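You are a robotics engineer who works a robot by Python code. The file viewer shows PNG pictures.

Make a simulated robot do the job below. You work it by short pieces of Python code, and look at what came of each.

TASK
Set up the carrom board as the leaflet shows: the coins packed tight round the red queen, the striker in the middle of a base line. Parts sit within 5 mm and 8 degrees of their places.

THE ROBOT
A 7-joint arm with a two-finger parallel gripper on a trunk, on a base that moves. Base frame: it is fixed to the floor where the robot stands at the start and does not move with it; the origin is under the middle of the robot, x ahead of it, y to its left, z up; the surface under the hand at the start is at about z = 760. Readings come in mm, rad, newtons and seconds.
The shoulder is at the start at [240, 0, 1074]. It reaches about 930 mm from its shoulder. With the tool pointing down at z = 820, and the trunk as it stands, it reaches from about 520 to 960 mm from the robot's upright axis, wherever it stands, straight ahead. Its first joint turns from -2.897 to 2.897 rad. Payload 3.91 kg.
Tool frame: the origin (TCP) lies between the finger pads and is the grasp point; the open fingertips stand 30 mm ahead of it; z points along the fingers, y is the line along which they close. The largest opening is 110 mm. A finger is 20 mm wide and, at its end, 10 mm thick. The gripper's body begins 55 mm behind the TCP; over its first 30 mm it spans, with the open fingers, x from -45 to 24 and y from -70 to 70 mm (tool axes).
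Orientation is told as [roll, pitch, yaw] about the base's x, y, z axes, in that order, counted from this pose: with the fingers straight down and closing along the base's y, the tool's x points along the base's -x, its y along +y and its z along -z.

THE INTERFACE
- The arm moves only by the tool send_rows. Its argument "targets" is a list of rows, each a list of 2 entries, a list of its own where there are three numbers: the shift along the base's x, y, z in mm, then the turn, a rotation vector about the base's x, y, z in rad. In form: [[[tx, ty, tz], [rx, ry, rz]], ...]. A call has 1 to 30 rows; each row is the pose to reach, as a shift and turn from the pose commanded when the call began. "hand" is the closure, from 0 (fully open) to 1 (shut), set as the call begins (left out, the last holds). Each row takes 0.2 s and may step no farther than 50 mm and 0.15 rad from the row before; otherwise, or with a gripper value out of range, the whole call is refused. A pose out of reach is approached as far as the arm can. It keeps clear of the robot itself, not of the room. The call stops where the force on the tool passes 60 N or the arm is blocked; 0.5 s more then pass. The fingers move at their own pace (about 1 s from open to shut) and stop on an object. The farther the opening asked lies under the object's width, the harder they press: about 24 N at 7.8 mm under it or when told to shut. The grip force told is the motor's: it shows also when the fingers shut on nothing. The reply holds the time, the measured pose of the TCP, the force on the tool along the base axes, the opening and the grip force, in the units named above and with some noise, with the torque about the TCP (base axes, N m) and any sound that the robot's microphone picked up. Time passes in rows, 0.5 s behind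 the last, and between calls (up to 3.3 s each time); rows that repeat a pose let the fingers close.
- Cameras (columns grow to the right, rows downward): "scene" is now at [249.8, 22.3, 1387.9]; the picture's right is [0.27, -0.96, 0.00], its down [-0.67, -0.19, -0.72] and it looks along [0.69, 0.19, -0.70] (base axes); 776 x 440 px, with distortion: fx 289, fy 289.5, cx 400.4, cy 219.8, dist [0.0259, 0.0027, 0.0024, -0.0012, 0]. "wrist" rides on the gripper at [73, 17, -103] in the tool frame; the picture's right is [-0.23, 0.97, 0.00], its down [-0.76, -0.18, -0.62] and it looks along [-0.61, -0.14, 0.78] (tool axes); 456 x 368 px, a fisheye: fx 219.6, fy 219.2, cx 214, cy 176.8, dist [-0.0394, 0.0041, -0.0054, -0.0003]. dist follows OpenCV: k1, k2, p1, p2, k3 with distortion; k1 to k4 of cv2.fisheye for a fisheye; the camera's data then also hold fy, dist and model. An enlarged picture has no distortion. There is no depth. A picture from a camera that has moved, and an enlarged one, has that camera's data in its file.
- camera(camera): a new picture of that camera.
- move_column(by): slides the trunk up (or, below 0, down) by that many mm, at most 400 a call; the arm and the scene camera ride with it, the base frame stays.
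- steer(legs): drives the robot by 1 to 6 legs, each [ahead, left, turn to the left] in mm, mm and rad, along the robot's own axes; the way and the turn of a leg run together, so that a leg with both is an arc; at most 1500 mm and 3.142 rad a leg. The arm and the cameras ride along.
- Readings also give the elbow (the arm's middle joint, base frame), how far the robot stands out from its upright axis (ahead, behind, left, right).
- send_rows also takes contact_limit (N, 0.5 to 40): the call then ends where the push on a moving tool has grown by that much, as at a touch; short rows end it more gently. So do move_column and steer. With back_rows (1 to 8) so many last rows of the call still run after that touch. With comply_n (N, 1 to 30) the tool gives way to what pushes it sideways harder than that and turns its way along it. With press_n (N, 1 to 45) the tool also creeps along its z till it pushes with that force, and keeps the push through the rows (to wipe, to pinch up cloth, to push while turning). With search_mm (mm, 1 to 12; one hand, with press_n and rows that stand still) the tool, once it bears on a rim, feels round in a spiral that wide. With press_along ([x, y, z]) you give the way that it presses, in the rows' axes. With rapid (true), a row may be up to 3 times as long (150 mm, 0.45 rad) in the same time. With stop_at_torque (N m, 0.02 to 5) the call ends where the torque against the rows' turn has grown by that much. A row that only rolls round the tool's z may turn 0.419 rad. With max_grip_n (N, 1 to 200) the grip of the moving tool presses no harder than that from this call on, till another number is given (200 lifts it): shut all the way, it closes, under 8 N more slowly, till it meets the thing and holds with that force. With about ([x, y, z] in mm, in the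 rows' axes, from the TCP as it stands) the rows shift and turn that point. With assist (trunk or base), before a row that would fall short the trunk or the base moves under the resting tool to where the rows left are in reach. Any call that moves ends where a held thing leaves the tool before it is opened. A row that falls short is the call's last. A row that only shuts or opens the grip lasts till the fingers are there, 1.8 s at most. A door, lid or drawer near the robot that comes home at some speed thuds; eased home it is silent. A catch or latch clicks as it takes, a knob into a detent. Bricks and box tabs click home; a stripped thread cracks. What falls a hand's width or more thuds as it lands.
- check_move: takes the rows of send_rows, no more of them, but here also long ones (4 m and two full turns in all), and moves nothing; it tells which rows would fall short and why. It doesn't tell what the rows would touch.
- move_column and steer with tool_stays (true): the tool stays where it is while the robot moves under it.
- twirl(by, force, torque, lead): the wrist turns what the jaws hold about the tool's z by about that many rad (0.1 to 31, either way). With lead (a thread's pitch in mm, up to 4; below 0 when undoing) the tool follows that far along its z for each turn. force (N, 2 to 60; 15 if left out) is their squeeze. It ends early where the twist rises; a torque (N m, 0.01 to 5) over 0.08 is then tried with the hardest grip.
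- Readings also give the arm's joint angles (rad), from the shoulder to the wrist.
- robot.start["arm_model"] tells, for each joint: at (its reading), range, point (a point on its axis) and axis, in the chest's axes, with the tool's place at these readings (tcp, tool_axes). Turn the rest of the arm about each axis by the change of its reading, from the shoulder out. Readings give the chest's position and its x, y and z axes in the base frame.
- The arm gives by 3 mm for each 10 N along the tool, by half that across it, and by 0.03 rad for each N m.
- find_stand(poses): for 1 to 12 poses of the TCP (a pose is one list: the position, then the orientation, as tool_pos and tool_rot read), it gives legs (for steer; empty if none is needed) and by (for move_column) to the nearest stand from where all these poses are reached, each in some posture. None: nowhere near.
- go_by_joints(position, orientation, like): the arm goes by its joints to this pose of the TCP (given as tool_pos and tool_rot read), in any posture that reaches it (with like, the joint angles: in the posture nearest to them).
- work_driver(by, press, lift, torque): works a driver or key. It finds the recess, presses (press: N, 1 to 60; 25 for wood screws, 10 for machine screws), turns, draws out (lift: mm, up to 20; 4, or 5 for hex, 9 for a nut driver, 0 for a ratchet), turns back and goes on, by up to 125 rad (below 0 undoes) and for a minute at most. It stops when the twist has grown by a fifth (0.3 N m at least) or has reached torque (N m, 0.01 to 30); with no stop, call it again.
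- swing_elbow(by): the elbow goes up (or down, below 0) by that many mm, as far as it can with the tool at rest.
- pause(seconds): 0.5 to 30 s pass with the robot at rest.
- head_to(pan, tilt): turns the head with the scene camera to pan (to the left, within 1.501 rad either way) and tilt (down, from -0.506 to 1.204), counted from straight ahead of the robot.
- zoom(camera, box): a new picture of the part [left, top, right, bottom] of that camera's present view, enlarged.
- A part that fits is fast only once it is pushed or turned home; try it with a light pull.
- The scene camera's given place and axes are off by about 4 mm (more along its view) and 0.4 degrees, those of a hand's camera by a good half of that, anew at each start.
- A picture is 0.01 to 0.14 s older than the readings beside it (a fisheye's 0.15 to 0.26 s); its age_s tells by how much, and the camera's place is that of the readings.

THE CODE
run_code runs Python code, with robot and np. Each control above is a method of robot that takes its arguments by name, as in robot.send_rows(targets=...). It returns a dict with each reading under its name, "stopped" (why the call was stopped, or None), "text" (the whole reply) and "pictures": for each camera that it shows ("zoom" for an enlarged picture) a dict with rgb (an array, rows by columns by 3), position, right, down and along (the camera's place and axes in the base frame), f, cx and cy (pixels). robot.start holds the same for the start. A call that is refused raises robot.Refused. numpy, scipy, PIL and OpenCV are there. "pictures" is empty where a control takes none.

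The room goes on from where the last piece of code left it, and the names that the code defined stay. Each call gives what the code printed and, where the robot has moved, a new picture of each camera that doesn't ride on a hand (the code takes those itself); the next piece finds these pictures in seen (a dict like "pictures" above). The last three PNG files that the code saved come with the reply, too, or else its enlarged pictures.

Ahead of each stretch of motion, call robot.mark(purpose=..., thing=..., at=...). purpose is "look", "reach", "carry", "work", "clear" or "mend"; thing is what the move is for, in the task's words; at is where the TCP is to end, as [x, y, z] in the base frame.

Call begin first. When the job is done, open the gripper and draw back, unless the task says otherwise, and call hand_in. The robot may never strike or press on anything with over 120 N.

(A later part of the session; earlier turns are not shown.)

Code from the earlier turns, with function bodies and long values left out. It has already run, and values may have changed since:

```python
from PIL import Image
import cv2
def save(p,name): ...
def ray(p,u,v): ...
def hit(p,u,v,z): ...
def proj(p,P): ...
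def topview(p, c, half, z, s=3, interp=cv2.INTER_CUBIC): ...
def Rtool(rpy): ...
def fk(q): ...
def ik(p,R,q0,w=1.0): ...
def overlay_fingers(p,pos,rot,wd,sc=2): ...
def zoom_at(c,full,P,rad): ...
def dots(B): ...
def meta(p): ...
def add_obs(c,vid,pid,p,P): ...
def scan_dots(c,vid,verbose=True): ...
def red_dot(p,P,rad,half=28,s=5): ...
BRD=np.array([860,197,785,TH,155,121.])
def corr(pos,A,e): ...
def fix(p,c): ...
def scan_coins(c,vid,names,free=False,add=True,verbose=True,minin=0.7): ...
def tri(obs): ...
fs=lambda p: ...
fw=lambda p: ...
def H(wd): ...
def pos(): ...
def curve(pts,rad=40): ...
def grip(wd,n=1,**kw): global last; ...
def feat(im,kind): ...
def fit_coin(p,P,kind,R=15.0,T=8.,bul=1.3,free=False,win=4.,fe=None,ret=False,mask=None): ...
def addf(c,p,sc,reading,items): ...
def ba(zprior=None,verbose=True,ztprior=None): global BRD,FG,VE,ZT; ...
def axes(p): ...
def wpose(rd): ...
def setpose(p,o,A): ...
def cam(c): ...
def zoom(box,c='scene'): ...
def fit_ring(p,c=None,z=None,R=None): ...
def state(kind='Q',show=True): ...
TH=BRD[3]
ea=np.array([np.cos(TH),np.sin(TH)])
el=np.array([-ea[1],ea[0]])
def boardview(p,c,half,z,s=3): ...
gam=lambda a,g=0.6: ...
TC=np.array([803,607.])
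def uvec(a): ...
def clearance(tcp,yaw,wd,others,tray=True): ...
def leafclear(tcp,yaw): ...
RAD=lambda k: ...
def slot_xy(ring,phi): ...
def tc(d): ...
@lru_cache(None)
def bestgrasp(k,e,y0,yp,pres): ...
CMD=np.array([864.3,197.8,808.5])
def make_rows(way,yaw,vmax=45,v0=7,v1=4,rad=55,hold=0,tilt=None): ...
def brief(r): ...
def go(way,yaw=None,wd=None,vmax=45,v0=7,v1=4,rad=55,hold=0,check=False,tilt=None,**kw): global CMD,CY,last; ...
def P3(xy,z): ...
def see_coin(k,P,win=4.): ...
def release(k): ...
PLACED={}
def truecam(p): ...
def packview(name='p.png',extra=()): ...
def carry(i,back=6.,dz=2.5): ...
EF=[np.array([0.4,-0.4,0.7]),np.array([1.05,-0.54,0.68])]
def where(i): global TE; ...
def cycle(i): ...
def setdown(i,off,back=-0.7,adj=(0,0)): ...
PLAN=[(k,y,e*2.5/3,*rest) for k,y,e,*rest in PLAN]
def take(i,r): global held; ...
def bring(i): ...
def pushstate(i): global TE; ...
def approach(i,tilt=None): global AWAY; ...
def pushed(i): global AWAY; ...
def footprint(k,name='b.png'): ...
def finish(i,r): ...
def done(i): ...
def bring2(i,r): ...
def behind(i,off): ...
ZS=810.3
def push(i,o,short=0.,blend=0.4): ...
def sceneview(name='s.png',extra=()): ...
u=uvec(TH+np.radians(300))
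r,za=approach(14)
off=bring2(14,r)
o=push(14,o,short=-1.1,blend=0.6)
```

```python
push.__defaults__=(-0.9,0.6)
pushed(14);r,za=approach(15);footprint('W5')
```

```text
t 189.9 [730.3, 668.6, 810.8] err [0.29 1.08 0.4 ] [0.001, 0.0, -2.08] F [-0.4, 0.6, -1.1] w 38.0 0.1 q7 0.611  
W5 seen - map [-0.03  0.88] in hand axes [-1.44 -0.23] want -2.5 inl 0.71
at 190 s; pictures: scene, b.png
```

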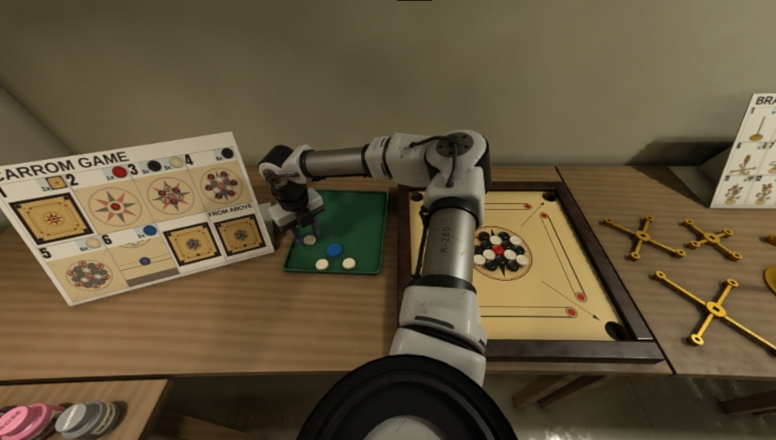

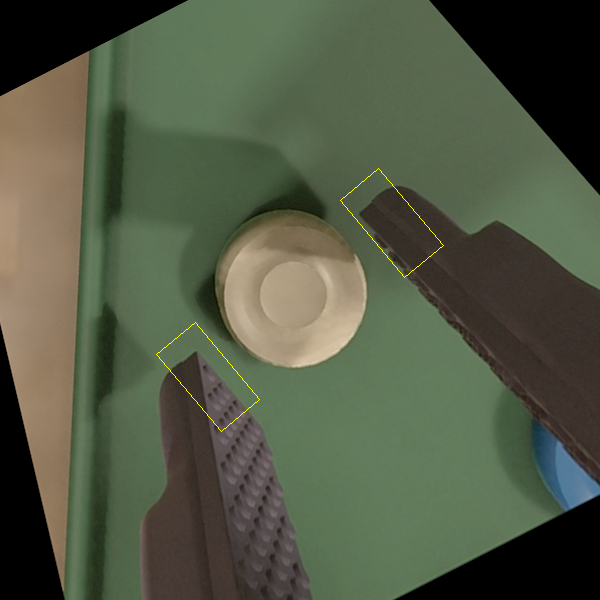

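```python
off=bring2(15,r);o=behind(15,off);o=push(15,o)
```

```text
t 190.9 [729.3, 666.5, 796.4] err [-0.23 -0.39  0.  ] [0.001, 0.0, -2.08] F [0.2, -0.5, 0.6] w 38.0 0.2 q7 0.614  
 t 191.7 [729.3, 666.5, 796.4] err [-0.23 -0.39  0.  ] [-0.001, 0.0, -2.08] F [0.19, 0.12, 0.21] w 29.0 9.2 q7 0.614  
held [ 3.24  0.15 27.2 ] R 15.33 inl 0.68
 t 195.6 [790.6, 170.5, 809.6] err [-1.98 -0.21  0.2 ] [0.0, -0.002, -2.777] F [0.4, 0.6, 0.3] w 29.0 9.6 q7 0.424  
coin - place [-11.49  -4.92   0.3 ] true - cmd [-0.95 -0.81  0.63]
 t 196.4 [790.5, 170.4, 809.4] err [-2.08 -0.31  0.  ] [0.0, -0.002, -2.777] F [0.15, 0.0, 0.14] w 38.1 0.1 q7 0.424  
 t 197.3 [767.5, 163.2, 809.8] err [-0.68  0.76 -0.5 ] [0.0, -0.002, -2.777] F [-0.1, 0.4, -0.2] w 38.1 0.1 q7 0.433  
 t 198.0 [767.4, 163.2, 809.7] err [-0.78  0.76 -0.6 ] [0.0, -0.002, -2.777] F [0.13, 0.62, -0.13] w 14.0 0.0 q7 0.433  
to push 18.22 sideways -1.20 true - cmd [-1.39 -0.15  0.65]
 t 199.4 [786.0, 168.5, 810.4] err [0.38 0.01 0.1 ] [0.0, -0.002, -2.777] F [0.0, -0.4, 0.6] w 14.0 0.1 q7 0.428  
to push -0.72 sideways -0.12 true - cmd [-0.72 -0.53  0.04]
at 199 s; pictures: scene, p.png
```

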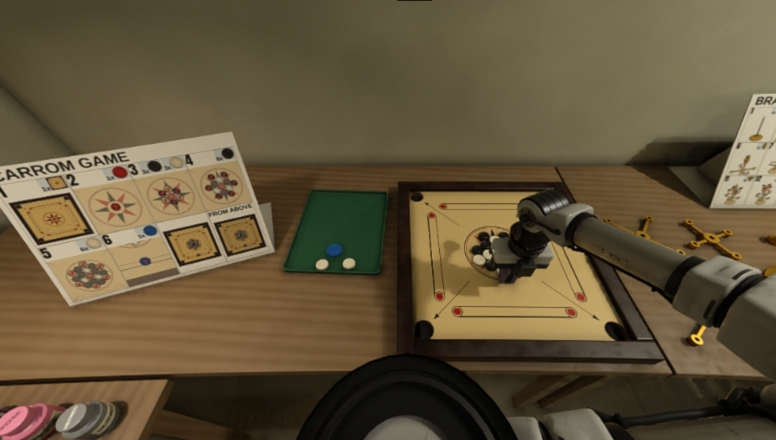

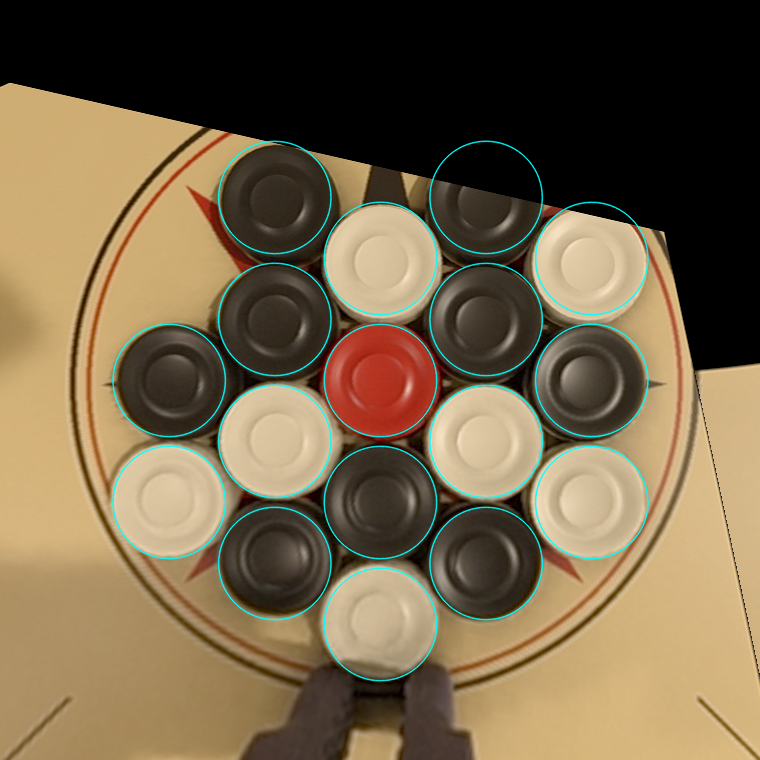

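```python
pushed(15);r,za=approach(16);footprint('W7')
```

```text
t 203.1 [677.3, 599.7, 807.9] err [-1.37  0.04 -2.5 ] [0.0, -0.002, -2.777] F [0.2, -0.7, -0.3] w 38.0 0.0 q7 1.461  
W7 seen - map [1.28 1.87] in hand axes [-0.03 -0.36] want 2.5 inl 0.47
at 203 s; pictures: scene, b.png
```

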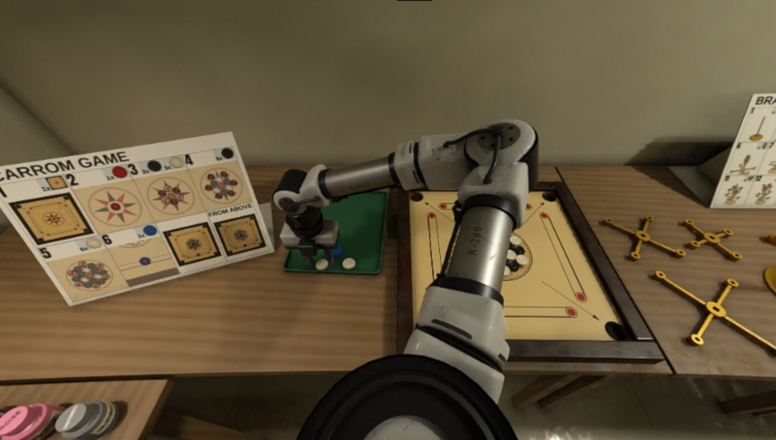

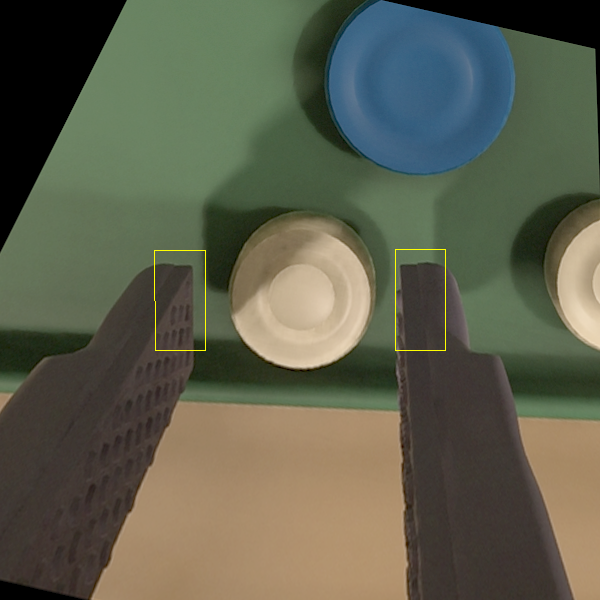

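```python
off=bring2(16,r);o=behind(16,off);packview('q.png',extra=[PLAN[16][3:5]])
assert np.abs(TE).max()<3.5
o=push(16,o)
```

```text
t 204.2 [678.7, 600.4, 795.3] err [-0.85  0.21 -1.1 ] [0.0, -0.002, -2.777] F [0.2, 0.1, 0.1] w 38.0 0.0 q7 1.463  
 t 204.9 [678.8, 600.9, 795.6] err [-0.75  0.71 -0.8 ] [0.0, -0.002, -2.777] F [0.13, -0.26, 0.18] w 28.9 10.0 q7 1.463  
held [-3.18 -0.04 27.21] R 15.39 inl 0.72
 t 208.5 [933.8, 223.9, 809.8] err [-0.12  0.05  0.4 ] [0.0, -0.001, -2.777] F [-0.2, 0.3, 0.3] w 28.9 9.7 q7 0.307  
coin - place [10.45  3.59 -0.16] true - cmd [-0.11 -0.41  0.17]
 t 209.5 [934.3, 225.1, 809.1] err [ 0.38  1.25 -0.3 ] [0.0, -0.002, -2.777] F [0.27, 0.18, 0.88] w 37.8 0.0 q7 0.309  
 t 210.3 [956.3, 233.3, 808.8] err [-0.52 -0.07 -1.5 ] [-0.001, -0.004, -2.777] F [-0.2, -0.1, 0.2] w 37.8 0.1 q7 0.276  
 t 211.1 [956.4, 233.2, 809.1] err [-0.42 -0.17 -1.2 ] [-0.001, -0.002, -2.777] F [-0.08, -0.16, -0.14] w 13.9 0.0 q7 0.276  
to push 14.58 sideways 0.26 true - cmd [-1.03 -1.01 -1.52]
 t 212.5 [941.0, 225.6, 809.6] err [-0.76 -1.99 -0.7 ] [0.0, -0.002, -2.777] F [1.2, 0.6, 0.5] w 13.9 0.1 q7 0.295  
to push 0.15 sideways -0.24 true - cmd [ 0.69 -0.79 -0.62]
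at 213 s; pictures: scene, q.png, p.png
```

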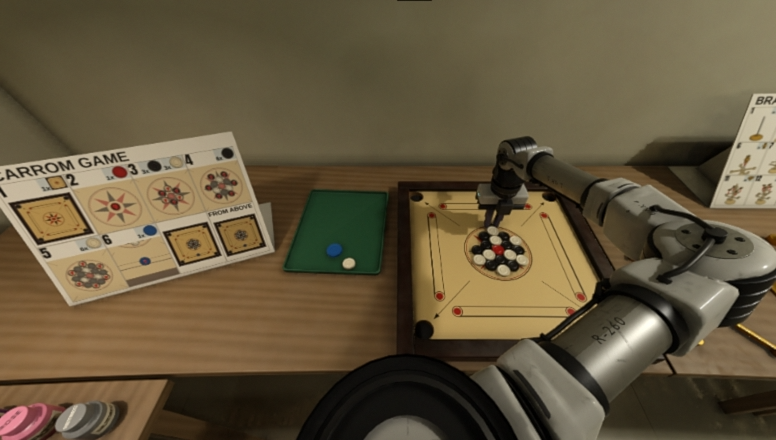

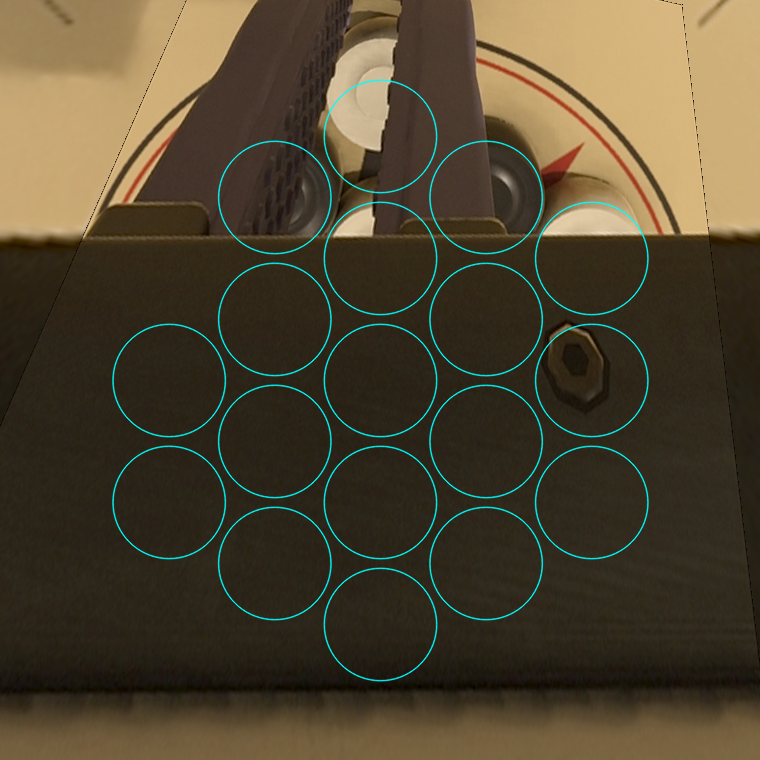

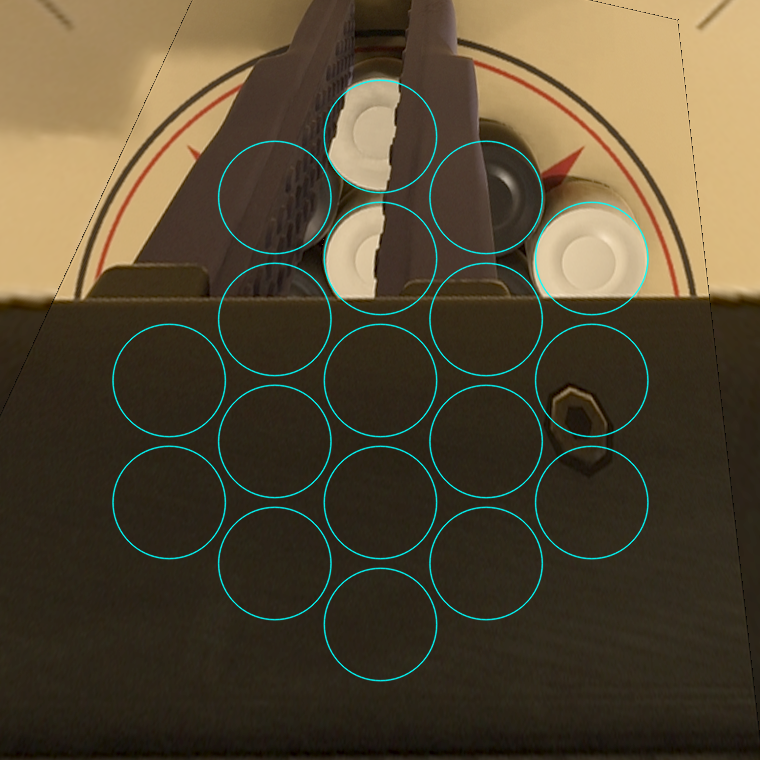

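```python
z=sceneview(extra=[PLAN[16][3:5]]);save(z,'a.png')
```

```text
at 213 s; pictures: s.png, a.png
```

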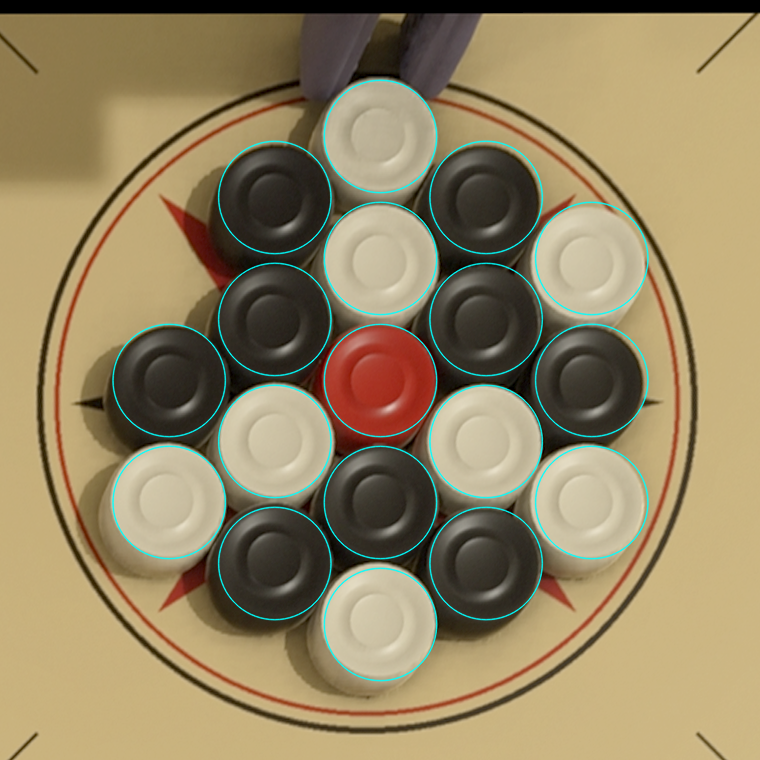

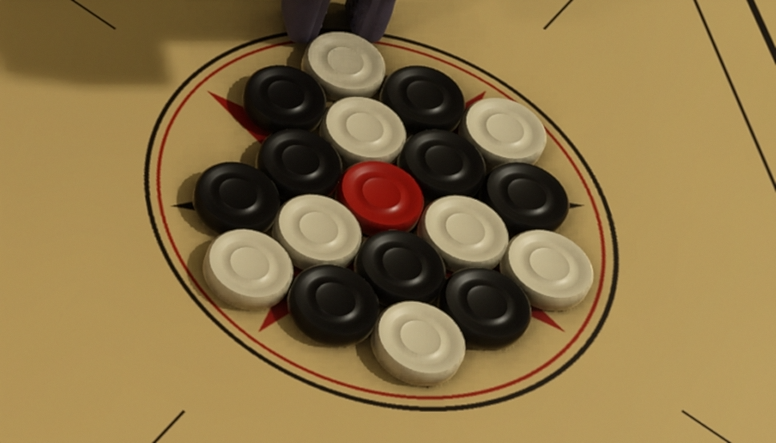

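```python
la=zoom([208,208,272,258]);save(la,'a.png')
lb=zoom([112,222,182,288]);save(lb,'b.png')
pushed(16);r,za=approach(17)
off=bring2(17,r);o=behind(17,off)
assert np.abs(TE).max()<3.5
o=push(17,o,short=-1.1)
```

```text
t 215.6 [702.4, 539.2, 808.0] err [-2.13 -0.09 -2.4 ] [-0.002, 0.003, -2.692] F [0.4, -0.3, 0.2] w 38.0 0.0 q7 1.285  
W8 seen - map [2.52 0.5 ] in hand axes [-1.33  1.85] want 2.5 inl 0.84
 t 216.7 [706.0, 540.8, 795.8] err [-0.44  1.62 -0.6 ] [-0.002, 0.003, -2.692] F [-0.1, -0.6, -0.4] w 38.0 0.1 q7 1.281  
 t 217.5 [706.0, 540.8, 795.8] err [-0.44  1.62 -0.6 ] [-0.002, 0.003, -2.692] F [-0.23, 0.24, 0.16] w 29.1 9.6 q7 1.283  
held [-3.44  0.02 27.19] R 15.39 inl 0.77
 t 220.4 [876.7, 270.3, 809.8] err [ 1.13 -1.47  0.4 ] [-0.005, 0.001, -1.734] F [1.2, -0.3, -0.3] w 29.1 9.4 q7 -0.524  
coin - place [1.74 9.89 2.06] true - cmd [ 0.04 -1.06  2.37]
 t 221.2 [876.5, 270.3, 810.0] err [ 0.93 -1.47  0.6 ] [0.002, 0.006, -1.732] F [-0.12, -0.1, 0.23] w 37.7 0.0 q7 -0.52  
 t 222.0 [879.7, 294.3, 811.9] err [ 0.36 -1.58  1.6 ] [0.002, 0.006, -1.732] F [0.2, 0.9, -0.7] w 37.7 0.1 q7 -0.482  
 t 222.7 [879.7, 294.3, 811.9] err [ 0.36 -1.58  1.6 ] [0.002, 0.006, -1.732] F [-0.45, 0.01, -0.22] w 13.8 0.1 q7 -0.482  
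to push 13.79 sideways -0.96 true - cmd [ 0.87 -1.9   0.78]
 t 223.9 [877.5, 281.7, 811.6] err [1.05 0.97 1.3 ] [0.002, 0.006, -1.732] F [0.8, -0.6, 0.4] w 13.8 0.1 q7 -0.503  
to push 0.07 sideways -1.00 true - cmd [ 1.57 -0.3   0.94]
at 224 s; pictures: scene, a.png, b.png, p.png
```

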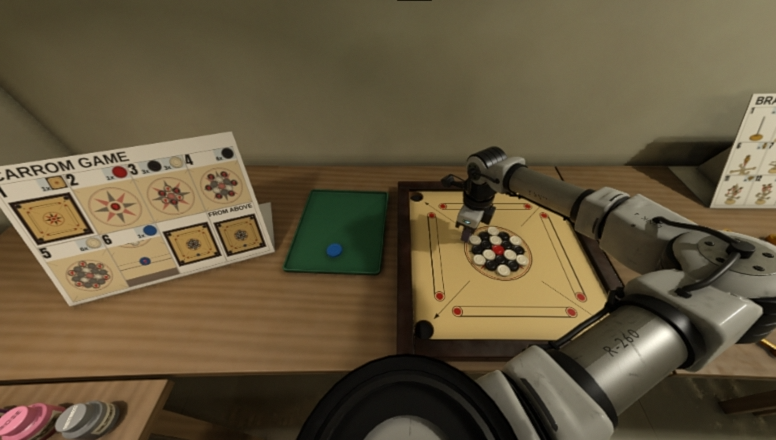

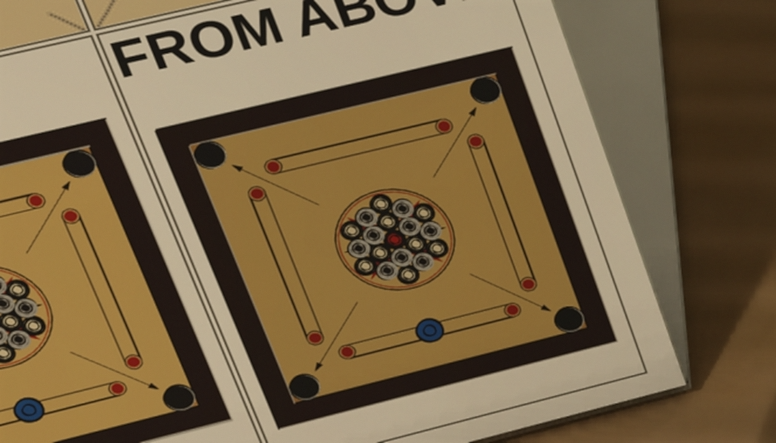

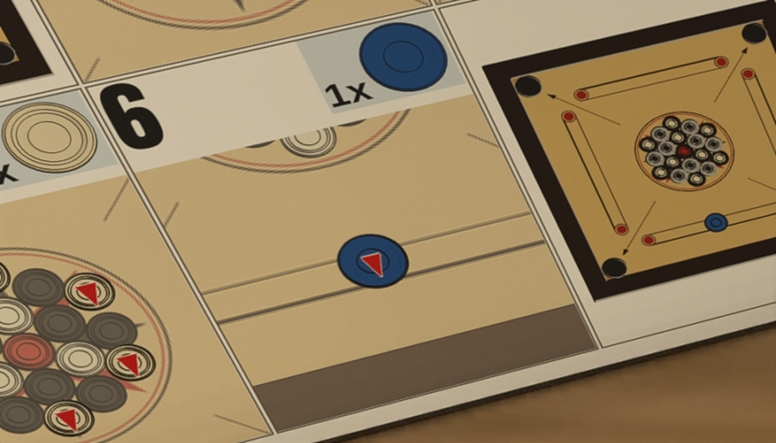

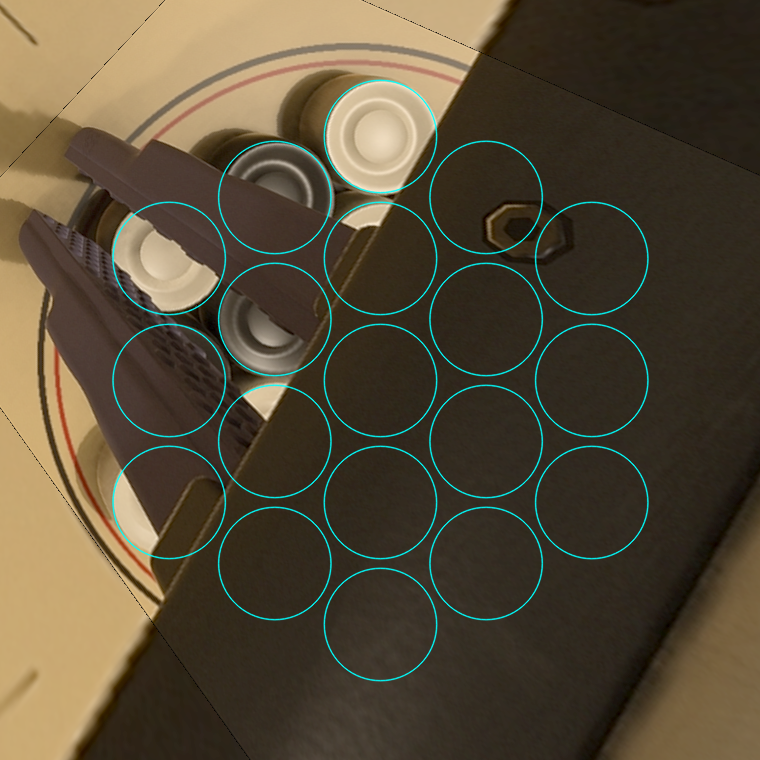

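```python
z=sceneview(extra=[PLAN[17][3:5]])
im=la['rgb'].astype(float)
def cen(u,v,r,f):
    yy,xx=np.mgrid[v-r:v+r+1,u-r:u+r+1];w=f(im[v-r:v+r+1,u-r:u+r+1])*(np.hypot(xx-u,yy-v)<=r);return [(w*xx).sum()/w.sum(),(w*yy).sum()/w.sum()]
fr=lambda a:((a[...,0]-a[...,1])/(a[...,0]+a[...,1]+10)>0.35)*1.
fb=lambda a:((a[...,2]-a[...,0])>0)*1.
A_,B_=BRD[4:6]
src=[cen(u,v,9,fr) for u,v in [(273,166),(444,126),(257,194),(476,141),(315,338),(528,284),(347,352),(512,310)]]
dst=[(A_,B_),(A_,-B_),(B_,A_),(B_,-A_),(-B_,A_),(-B_,-A_),(-A_,B_),(-A_,-B_)]
Hm,_=cv2.findHomography(np.array(src),np.array(dst))
print(cv2.perspectiveTransform(np.array([src+[cen(429,330,17,fb),cen(395,240,9,fr)]]),Hm)[0],A_)
M=np.array([[0,-4,380],[-4,0,380],[0,0,1.]])@Hm
v=gam(cv2.warpPerspective(la['rgb'],M,(760,760),flags=cv2.INTER_CUBIC))
for s in list(PLACED.values())+[(3,60)]:
    a=slot_xy(*s)-BRD[:2];cv2.circle(v,(int((95-a@el)*4),int((95-a@ea)*4)),60,(0,255,255),1,cv2.LINE_AA)
Image.fromarray(v).save('a.png')
```

```text
[[ 158.44  123.35]
 [ 158.34 -123.29]
 [ 123.42  158.48]
 [ 123.47 -158.53]
 [-123.4   158.31]
 [-123.46 -158.48]
 [-158.46  123.5 ]
 [-158.35 -123.34]
 [-157.77    0.92]
 [   0.78    1.02]] 158.52438329972483
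at 224 s; pictures: s.png, a.png
```

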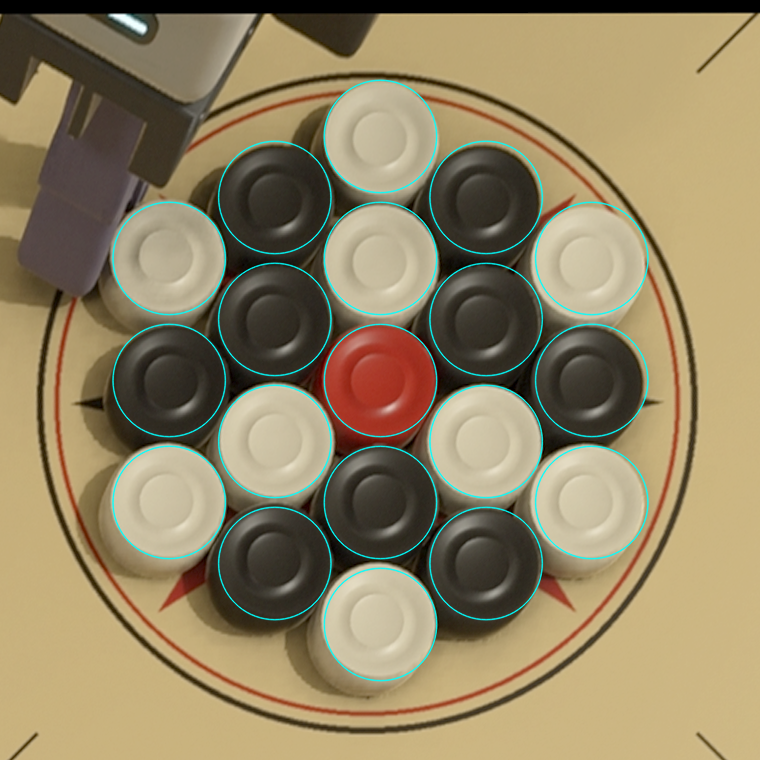

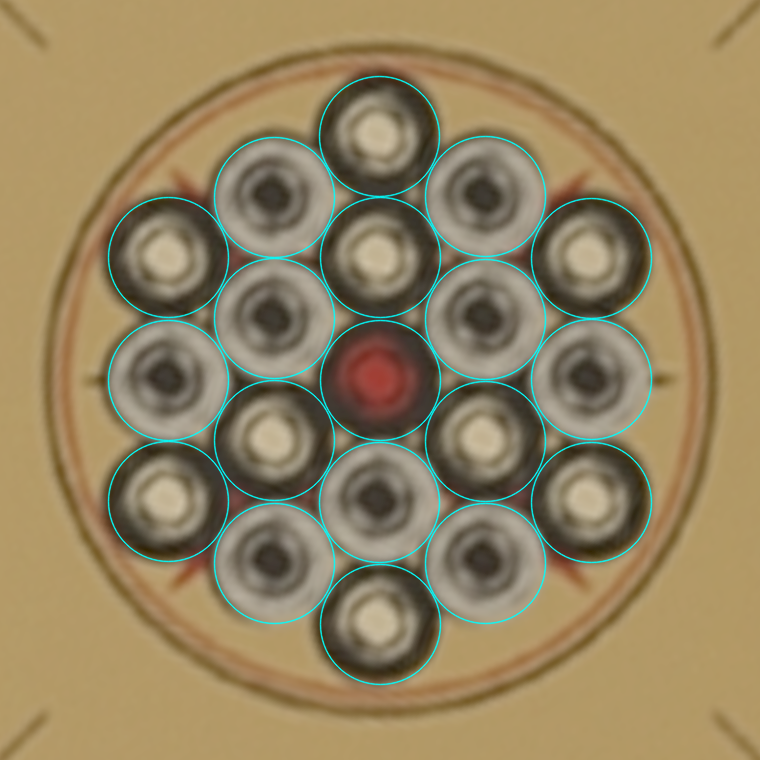

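```python
STR=BRD[:2]-BRD[4]*ea
pushed(17);r,za=approach(18);zb=take(18,r)
Image.fromarray(gam(np.hstack([za['rgb'],zb['rgb']]))).save('a.png')
try: off=carry(18,back=0.,dz=4.)
finally:
    w=cam('wrist');Image.fromarray(w['rgb']).resize((912,736),Image.BICUBIC).save('w.png');print(fit_ring(fw(w)))
    ft,d=truecam(w);v=gam(boardview(ft,STR,(60,150),BRD[2],3))
    for l in(-BRD[5],0,BRD[5]): cv2.circle(v,(int((150-l)*3),180),26,(0,255,255),1,cv2.LINE_AA)
    Image.fromarray(v).save('b.png')
```

```text
t 227.0 [726.3, 592.0, 810.4] err [0.5 0.3 0. ] [0.002, 0.002, -1.733] F [1.0, 0.0, 0.5] w 47.0 0.1 q7 0.281  
S seen - map [0.45 0.67] in hand axes [ 0.3  -0.41] want 0.0 inl 0.78
 t 228.0 [725.7, 591.4, 794.0] err [ 0.17  0.06 -2.4 ] [0.002, 0.002, -1.733] F [0.1, 0.1, -0.3] w 47.0 0.0 q7 0.284  
 t 228.7 [723.9, 590.4, 795.3] err [-1.63 -0.94 -1.1 ] [0.002, 0.002, -1.733] F [-0.22, 0.19, -0.12] w 37.8 9.5 q7 0.288  
held [ 0.71 -0.13 27.2 ] R 19.38 inl 0.73
 t 232.5 [715.7, 142.0, 813.2] err [ 0.95  1.21 -0.6 ] [0.002, 0.002, -1.733] F [0.3, 0.5, 0.2] w 37.7 9.3 q7 -0.627  
coin - place [ 0.29 -0.02  4.15] true - cmd [ 0.37 -0.09  0.07]
{'c': array([863.23, 198.61]), 'R': np.float64(82.4751064870034), 'inl': np.float64(0.43333333333333335), 'sd': np.float64(0.07839600662519244)}
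at 233 s; pictures: scene, a.png, w.png, b.png
```

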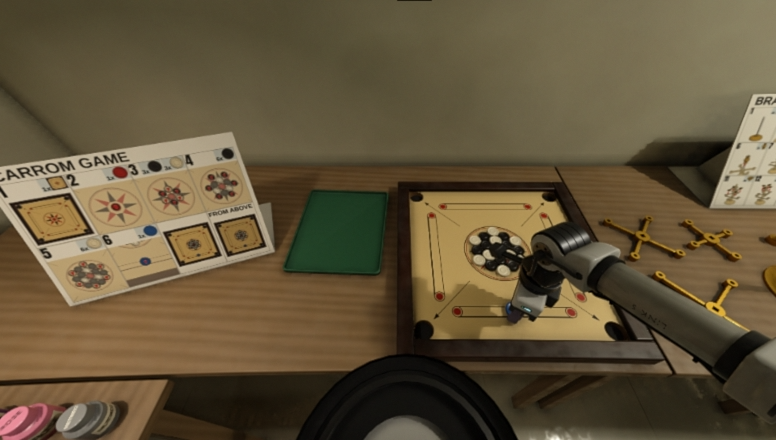

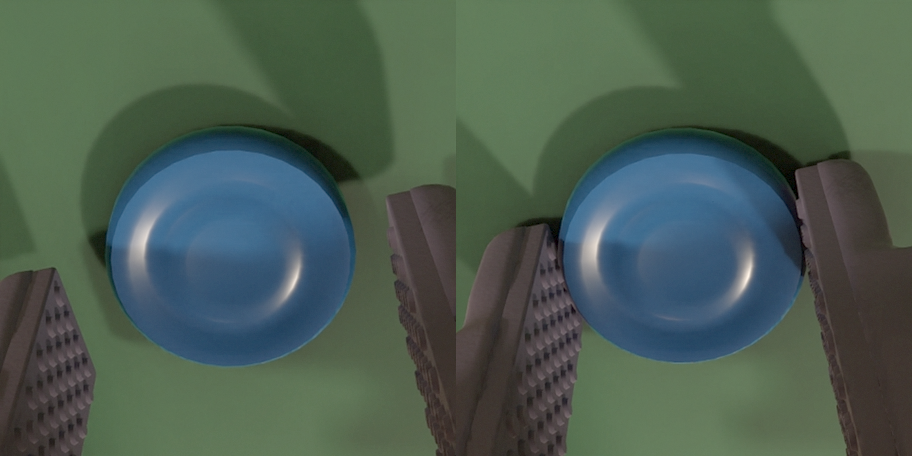

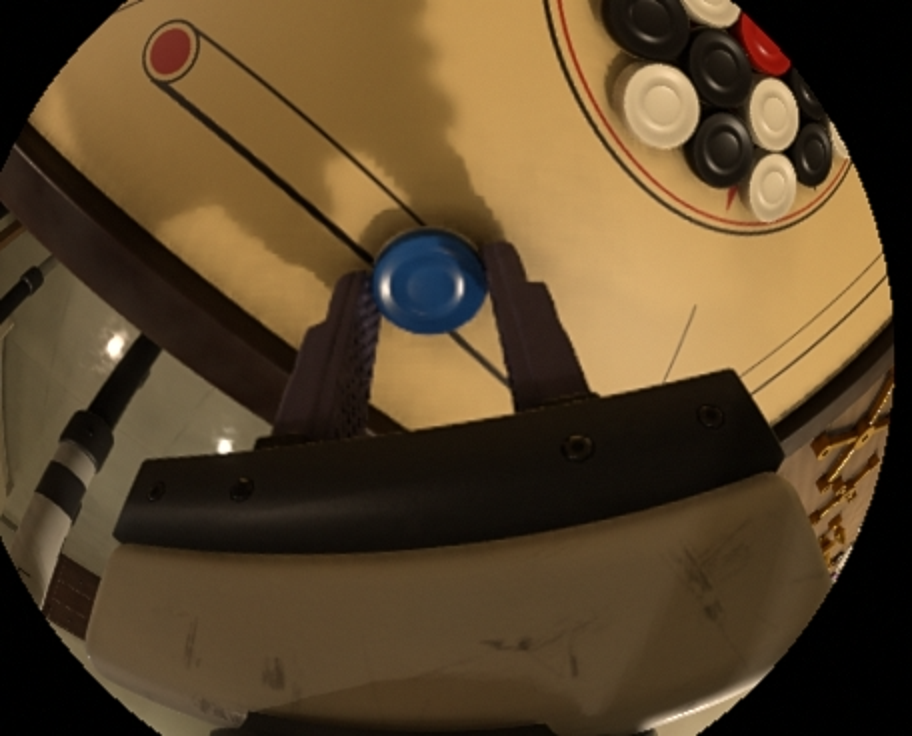

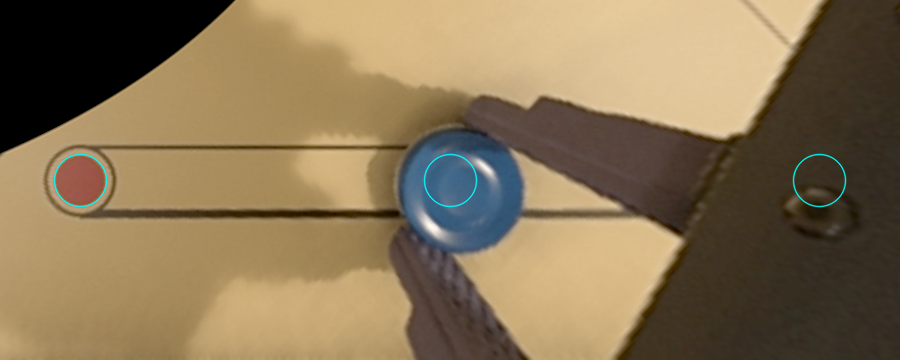

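```python
t=CMD-off+[0,0,0.15]+0.6*(TE-np.mean(EF,0))
go([t],v0=3,v1=1.5,vmax=4,hold=1);off=where(18)
assert np.linalg.norm(off[:2])<2 and off[2]<2
release('S')
robot.mark(purpose='clear',thing='striker',at=[785,325,1030])
go([P3(CMD,930),[785,325,1030]],rad=90,v1=8,hold=1,check=True)
PLACED['W8']=(3,60)
z=sceneview()
zb=fs(zoom([395,180,625,345]));save(zb,'a.png')
full=fs(cam('scene'))
D=[red_dot(fs(zoom_at('scene',full,P,30)),P,8.6) for P in dots(BRD)[3:5]]
zs=fs(zoom_at('scene',full,P3(STR,BRD[2]+4),36));rs=fit_coin(zs,P3(STR,BRD[2]+4),'S',R=19.6)
print(D,rs)
if all(D): dd=rs['c'][:2]-(D[0][0]+D[1][0])[:2]/2;print('striker off the middle',dd@ea,dd@el)
Image.fromarray(gam(boardview(fs(zoom([280,186,392,276])),TC,(165,135),775,3))).save('b.png')
```

```text
t 233.2 [714.0, 140.0, 811.0] err [-0.63 -1.29  1.84] [0.003, 0.002, -1.733] F [0.1, -0.6, 4.9] w 37.7 9.4 q7 -0.627  
coin - place [-0.37 -0.67  0.56] true - cmd [-0.21 -1.23  1.11]
 t 234.5 [714.0, 139.9, 811.0] err [-0.63 -1.39  1.84] [0.003, 0.002, -1.733] F [-0.08, 0.06, 0.14] w 47.4 0.0 q7 -0.627  
 t 236.9 [782.2, 323.6, 1029.2] err [-2.8 -1.4 -0.8] [0.002, 0.0, -1.733] F [-0.1, -1.1, -0.3] w 47.4 0.0 q7 -0.298  
[(array([671.74, 256.47, 778.52]), np.float64(8.562308858354193)), (array([758.35,  25.77, 778.52]), np.float64(8.509355610684555))] {'c': array([714.48, 140.46, 782.52]), 'R': np.float64(19.622554807154543), 'T': np.float64(0.07276899492607476), 'inl': np.float64(0.6833333333333333)}
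striker off the middle -0.7628284554365373 -0.4202726205304861
at 237 s; pictures: scene, s.png, a.png, b.png
```

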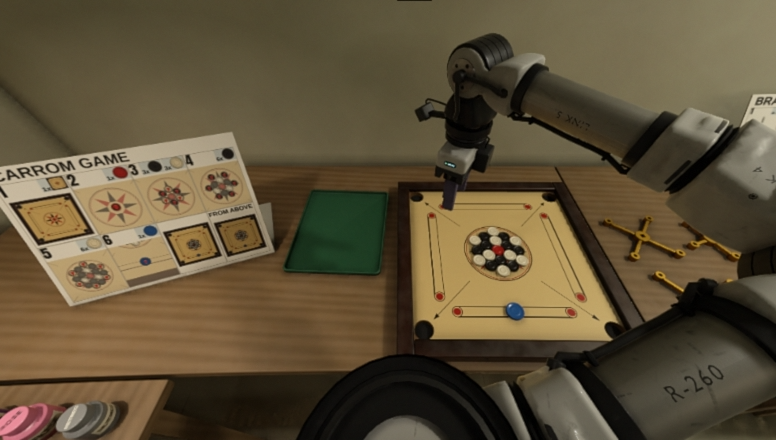

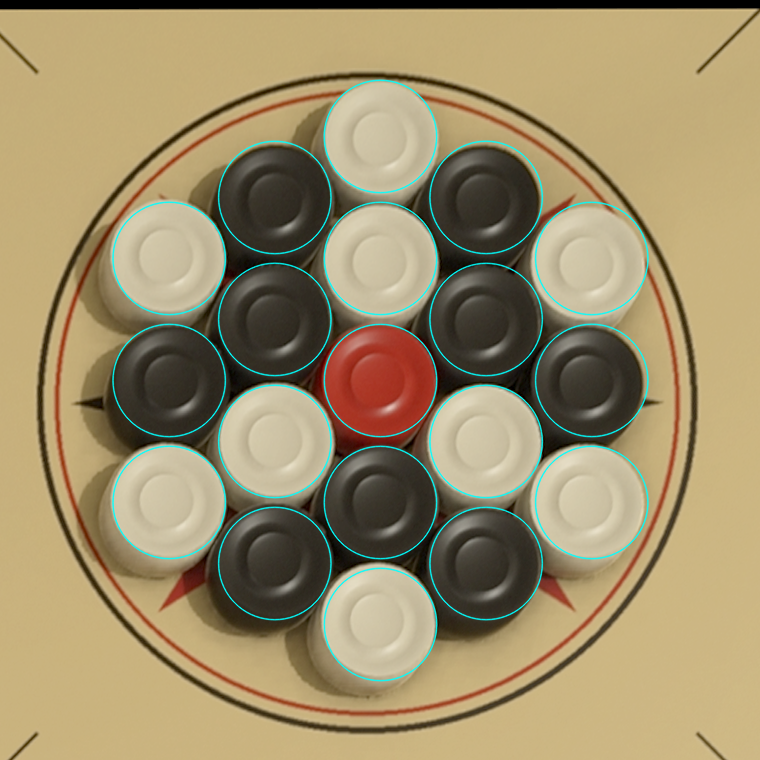

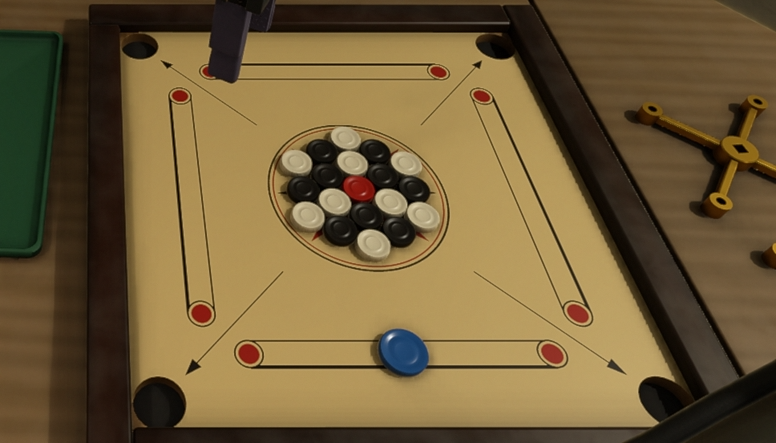

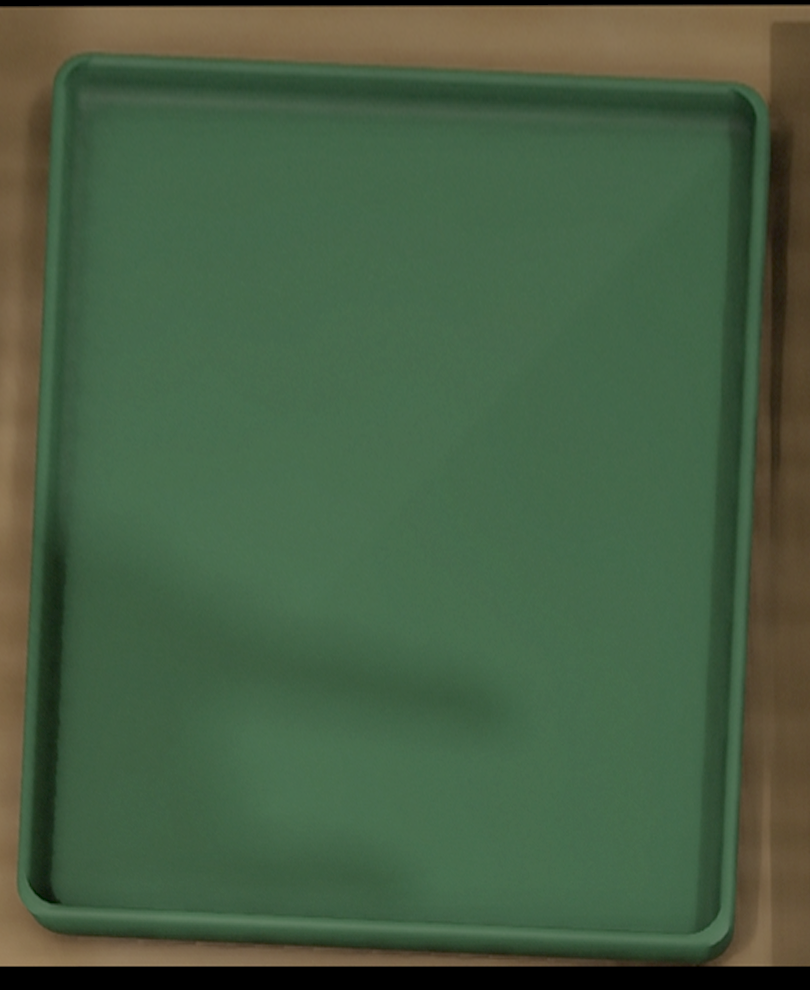

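Request:
hand_in()

```text
Handed in.
```

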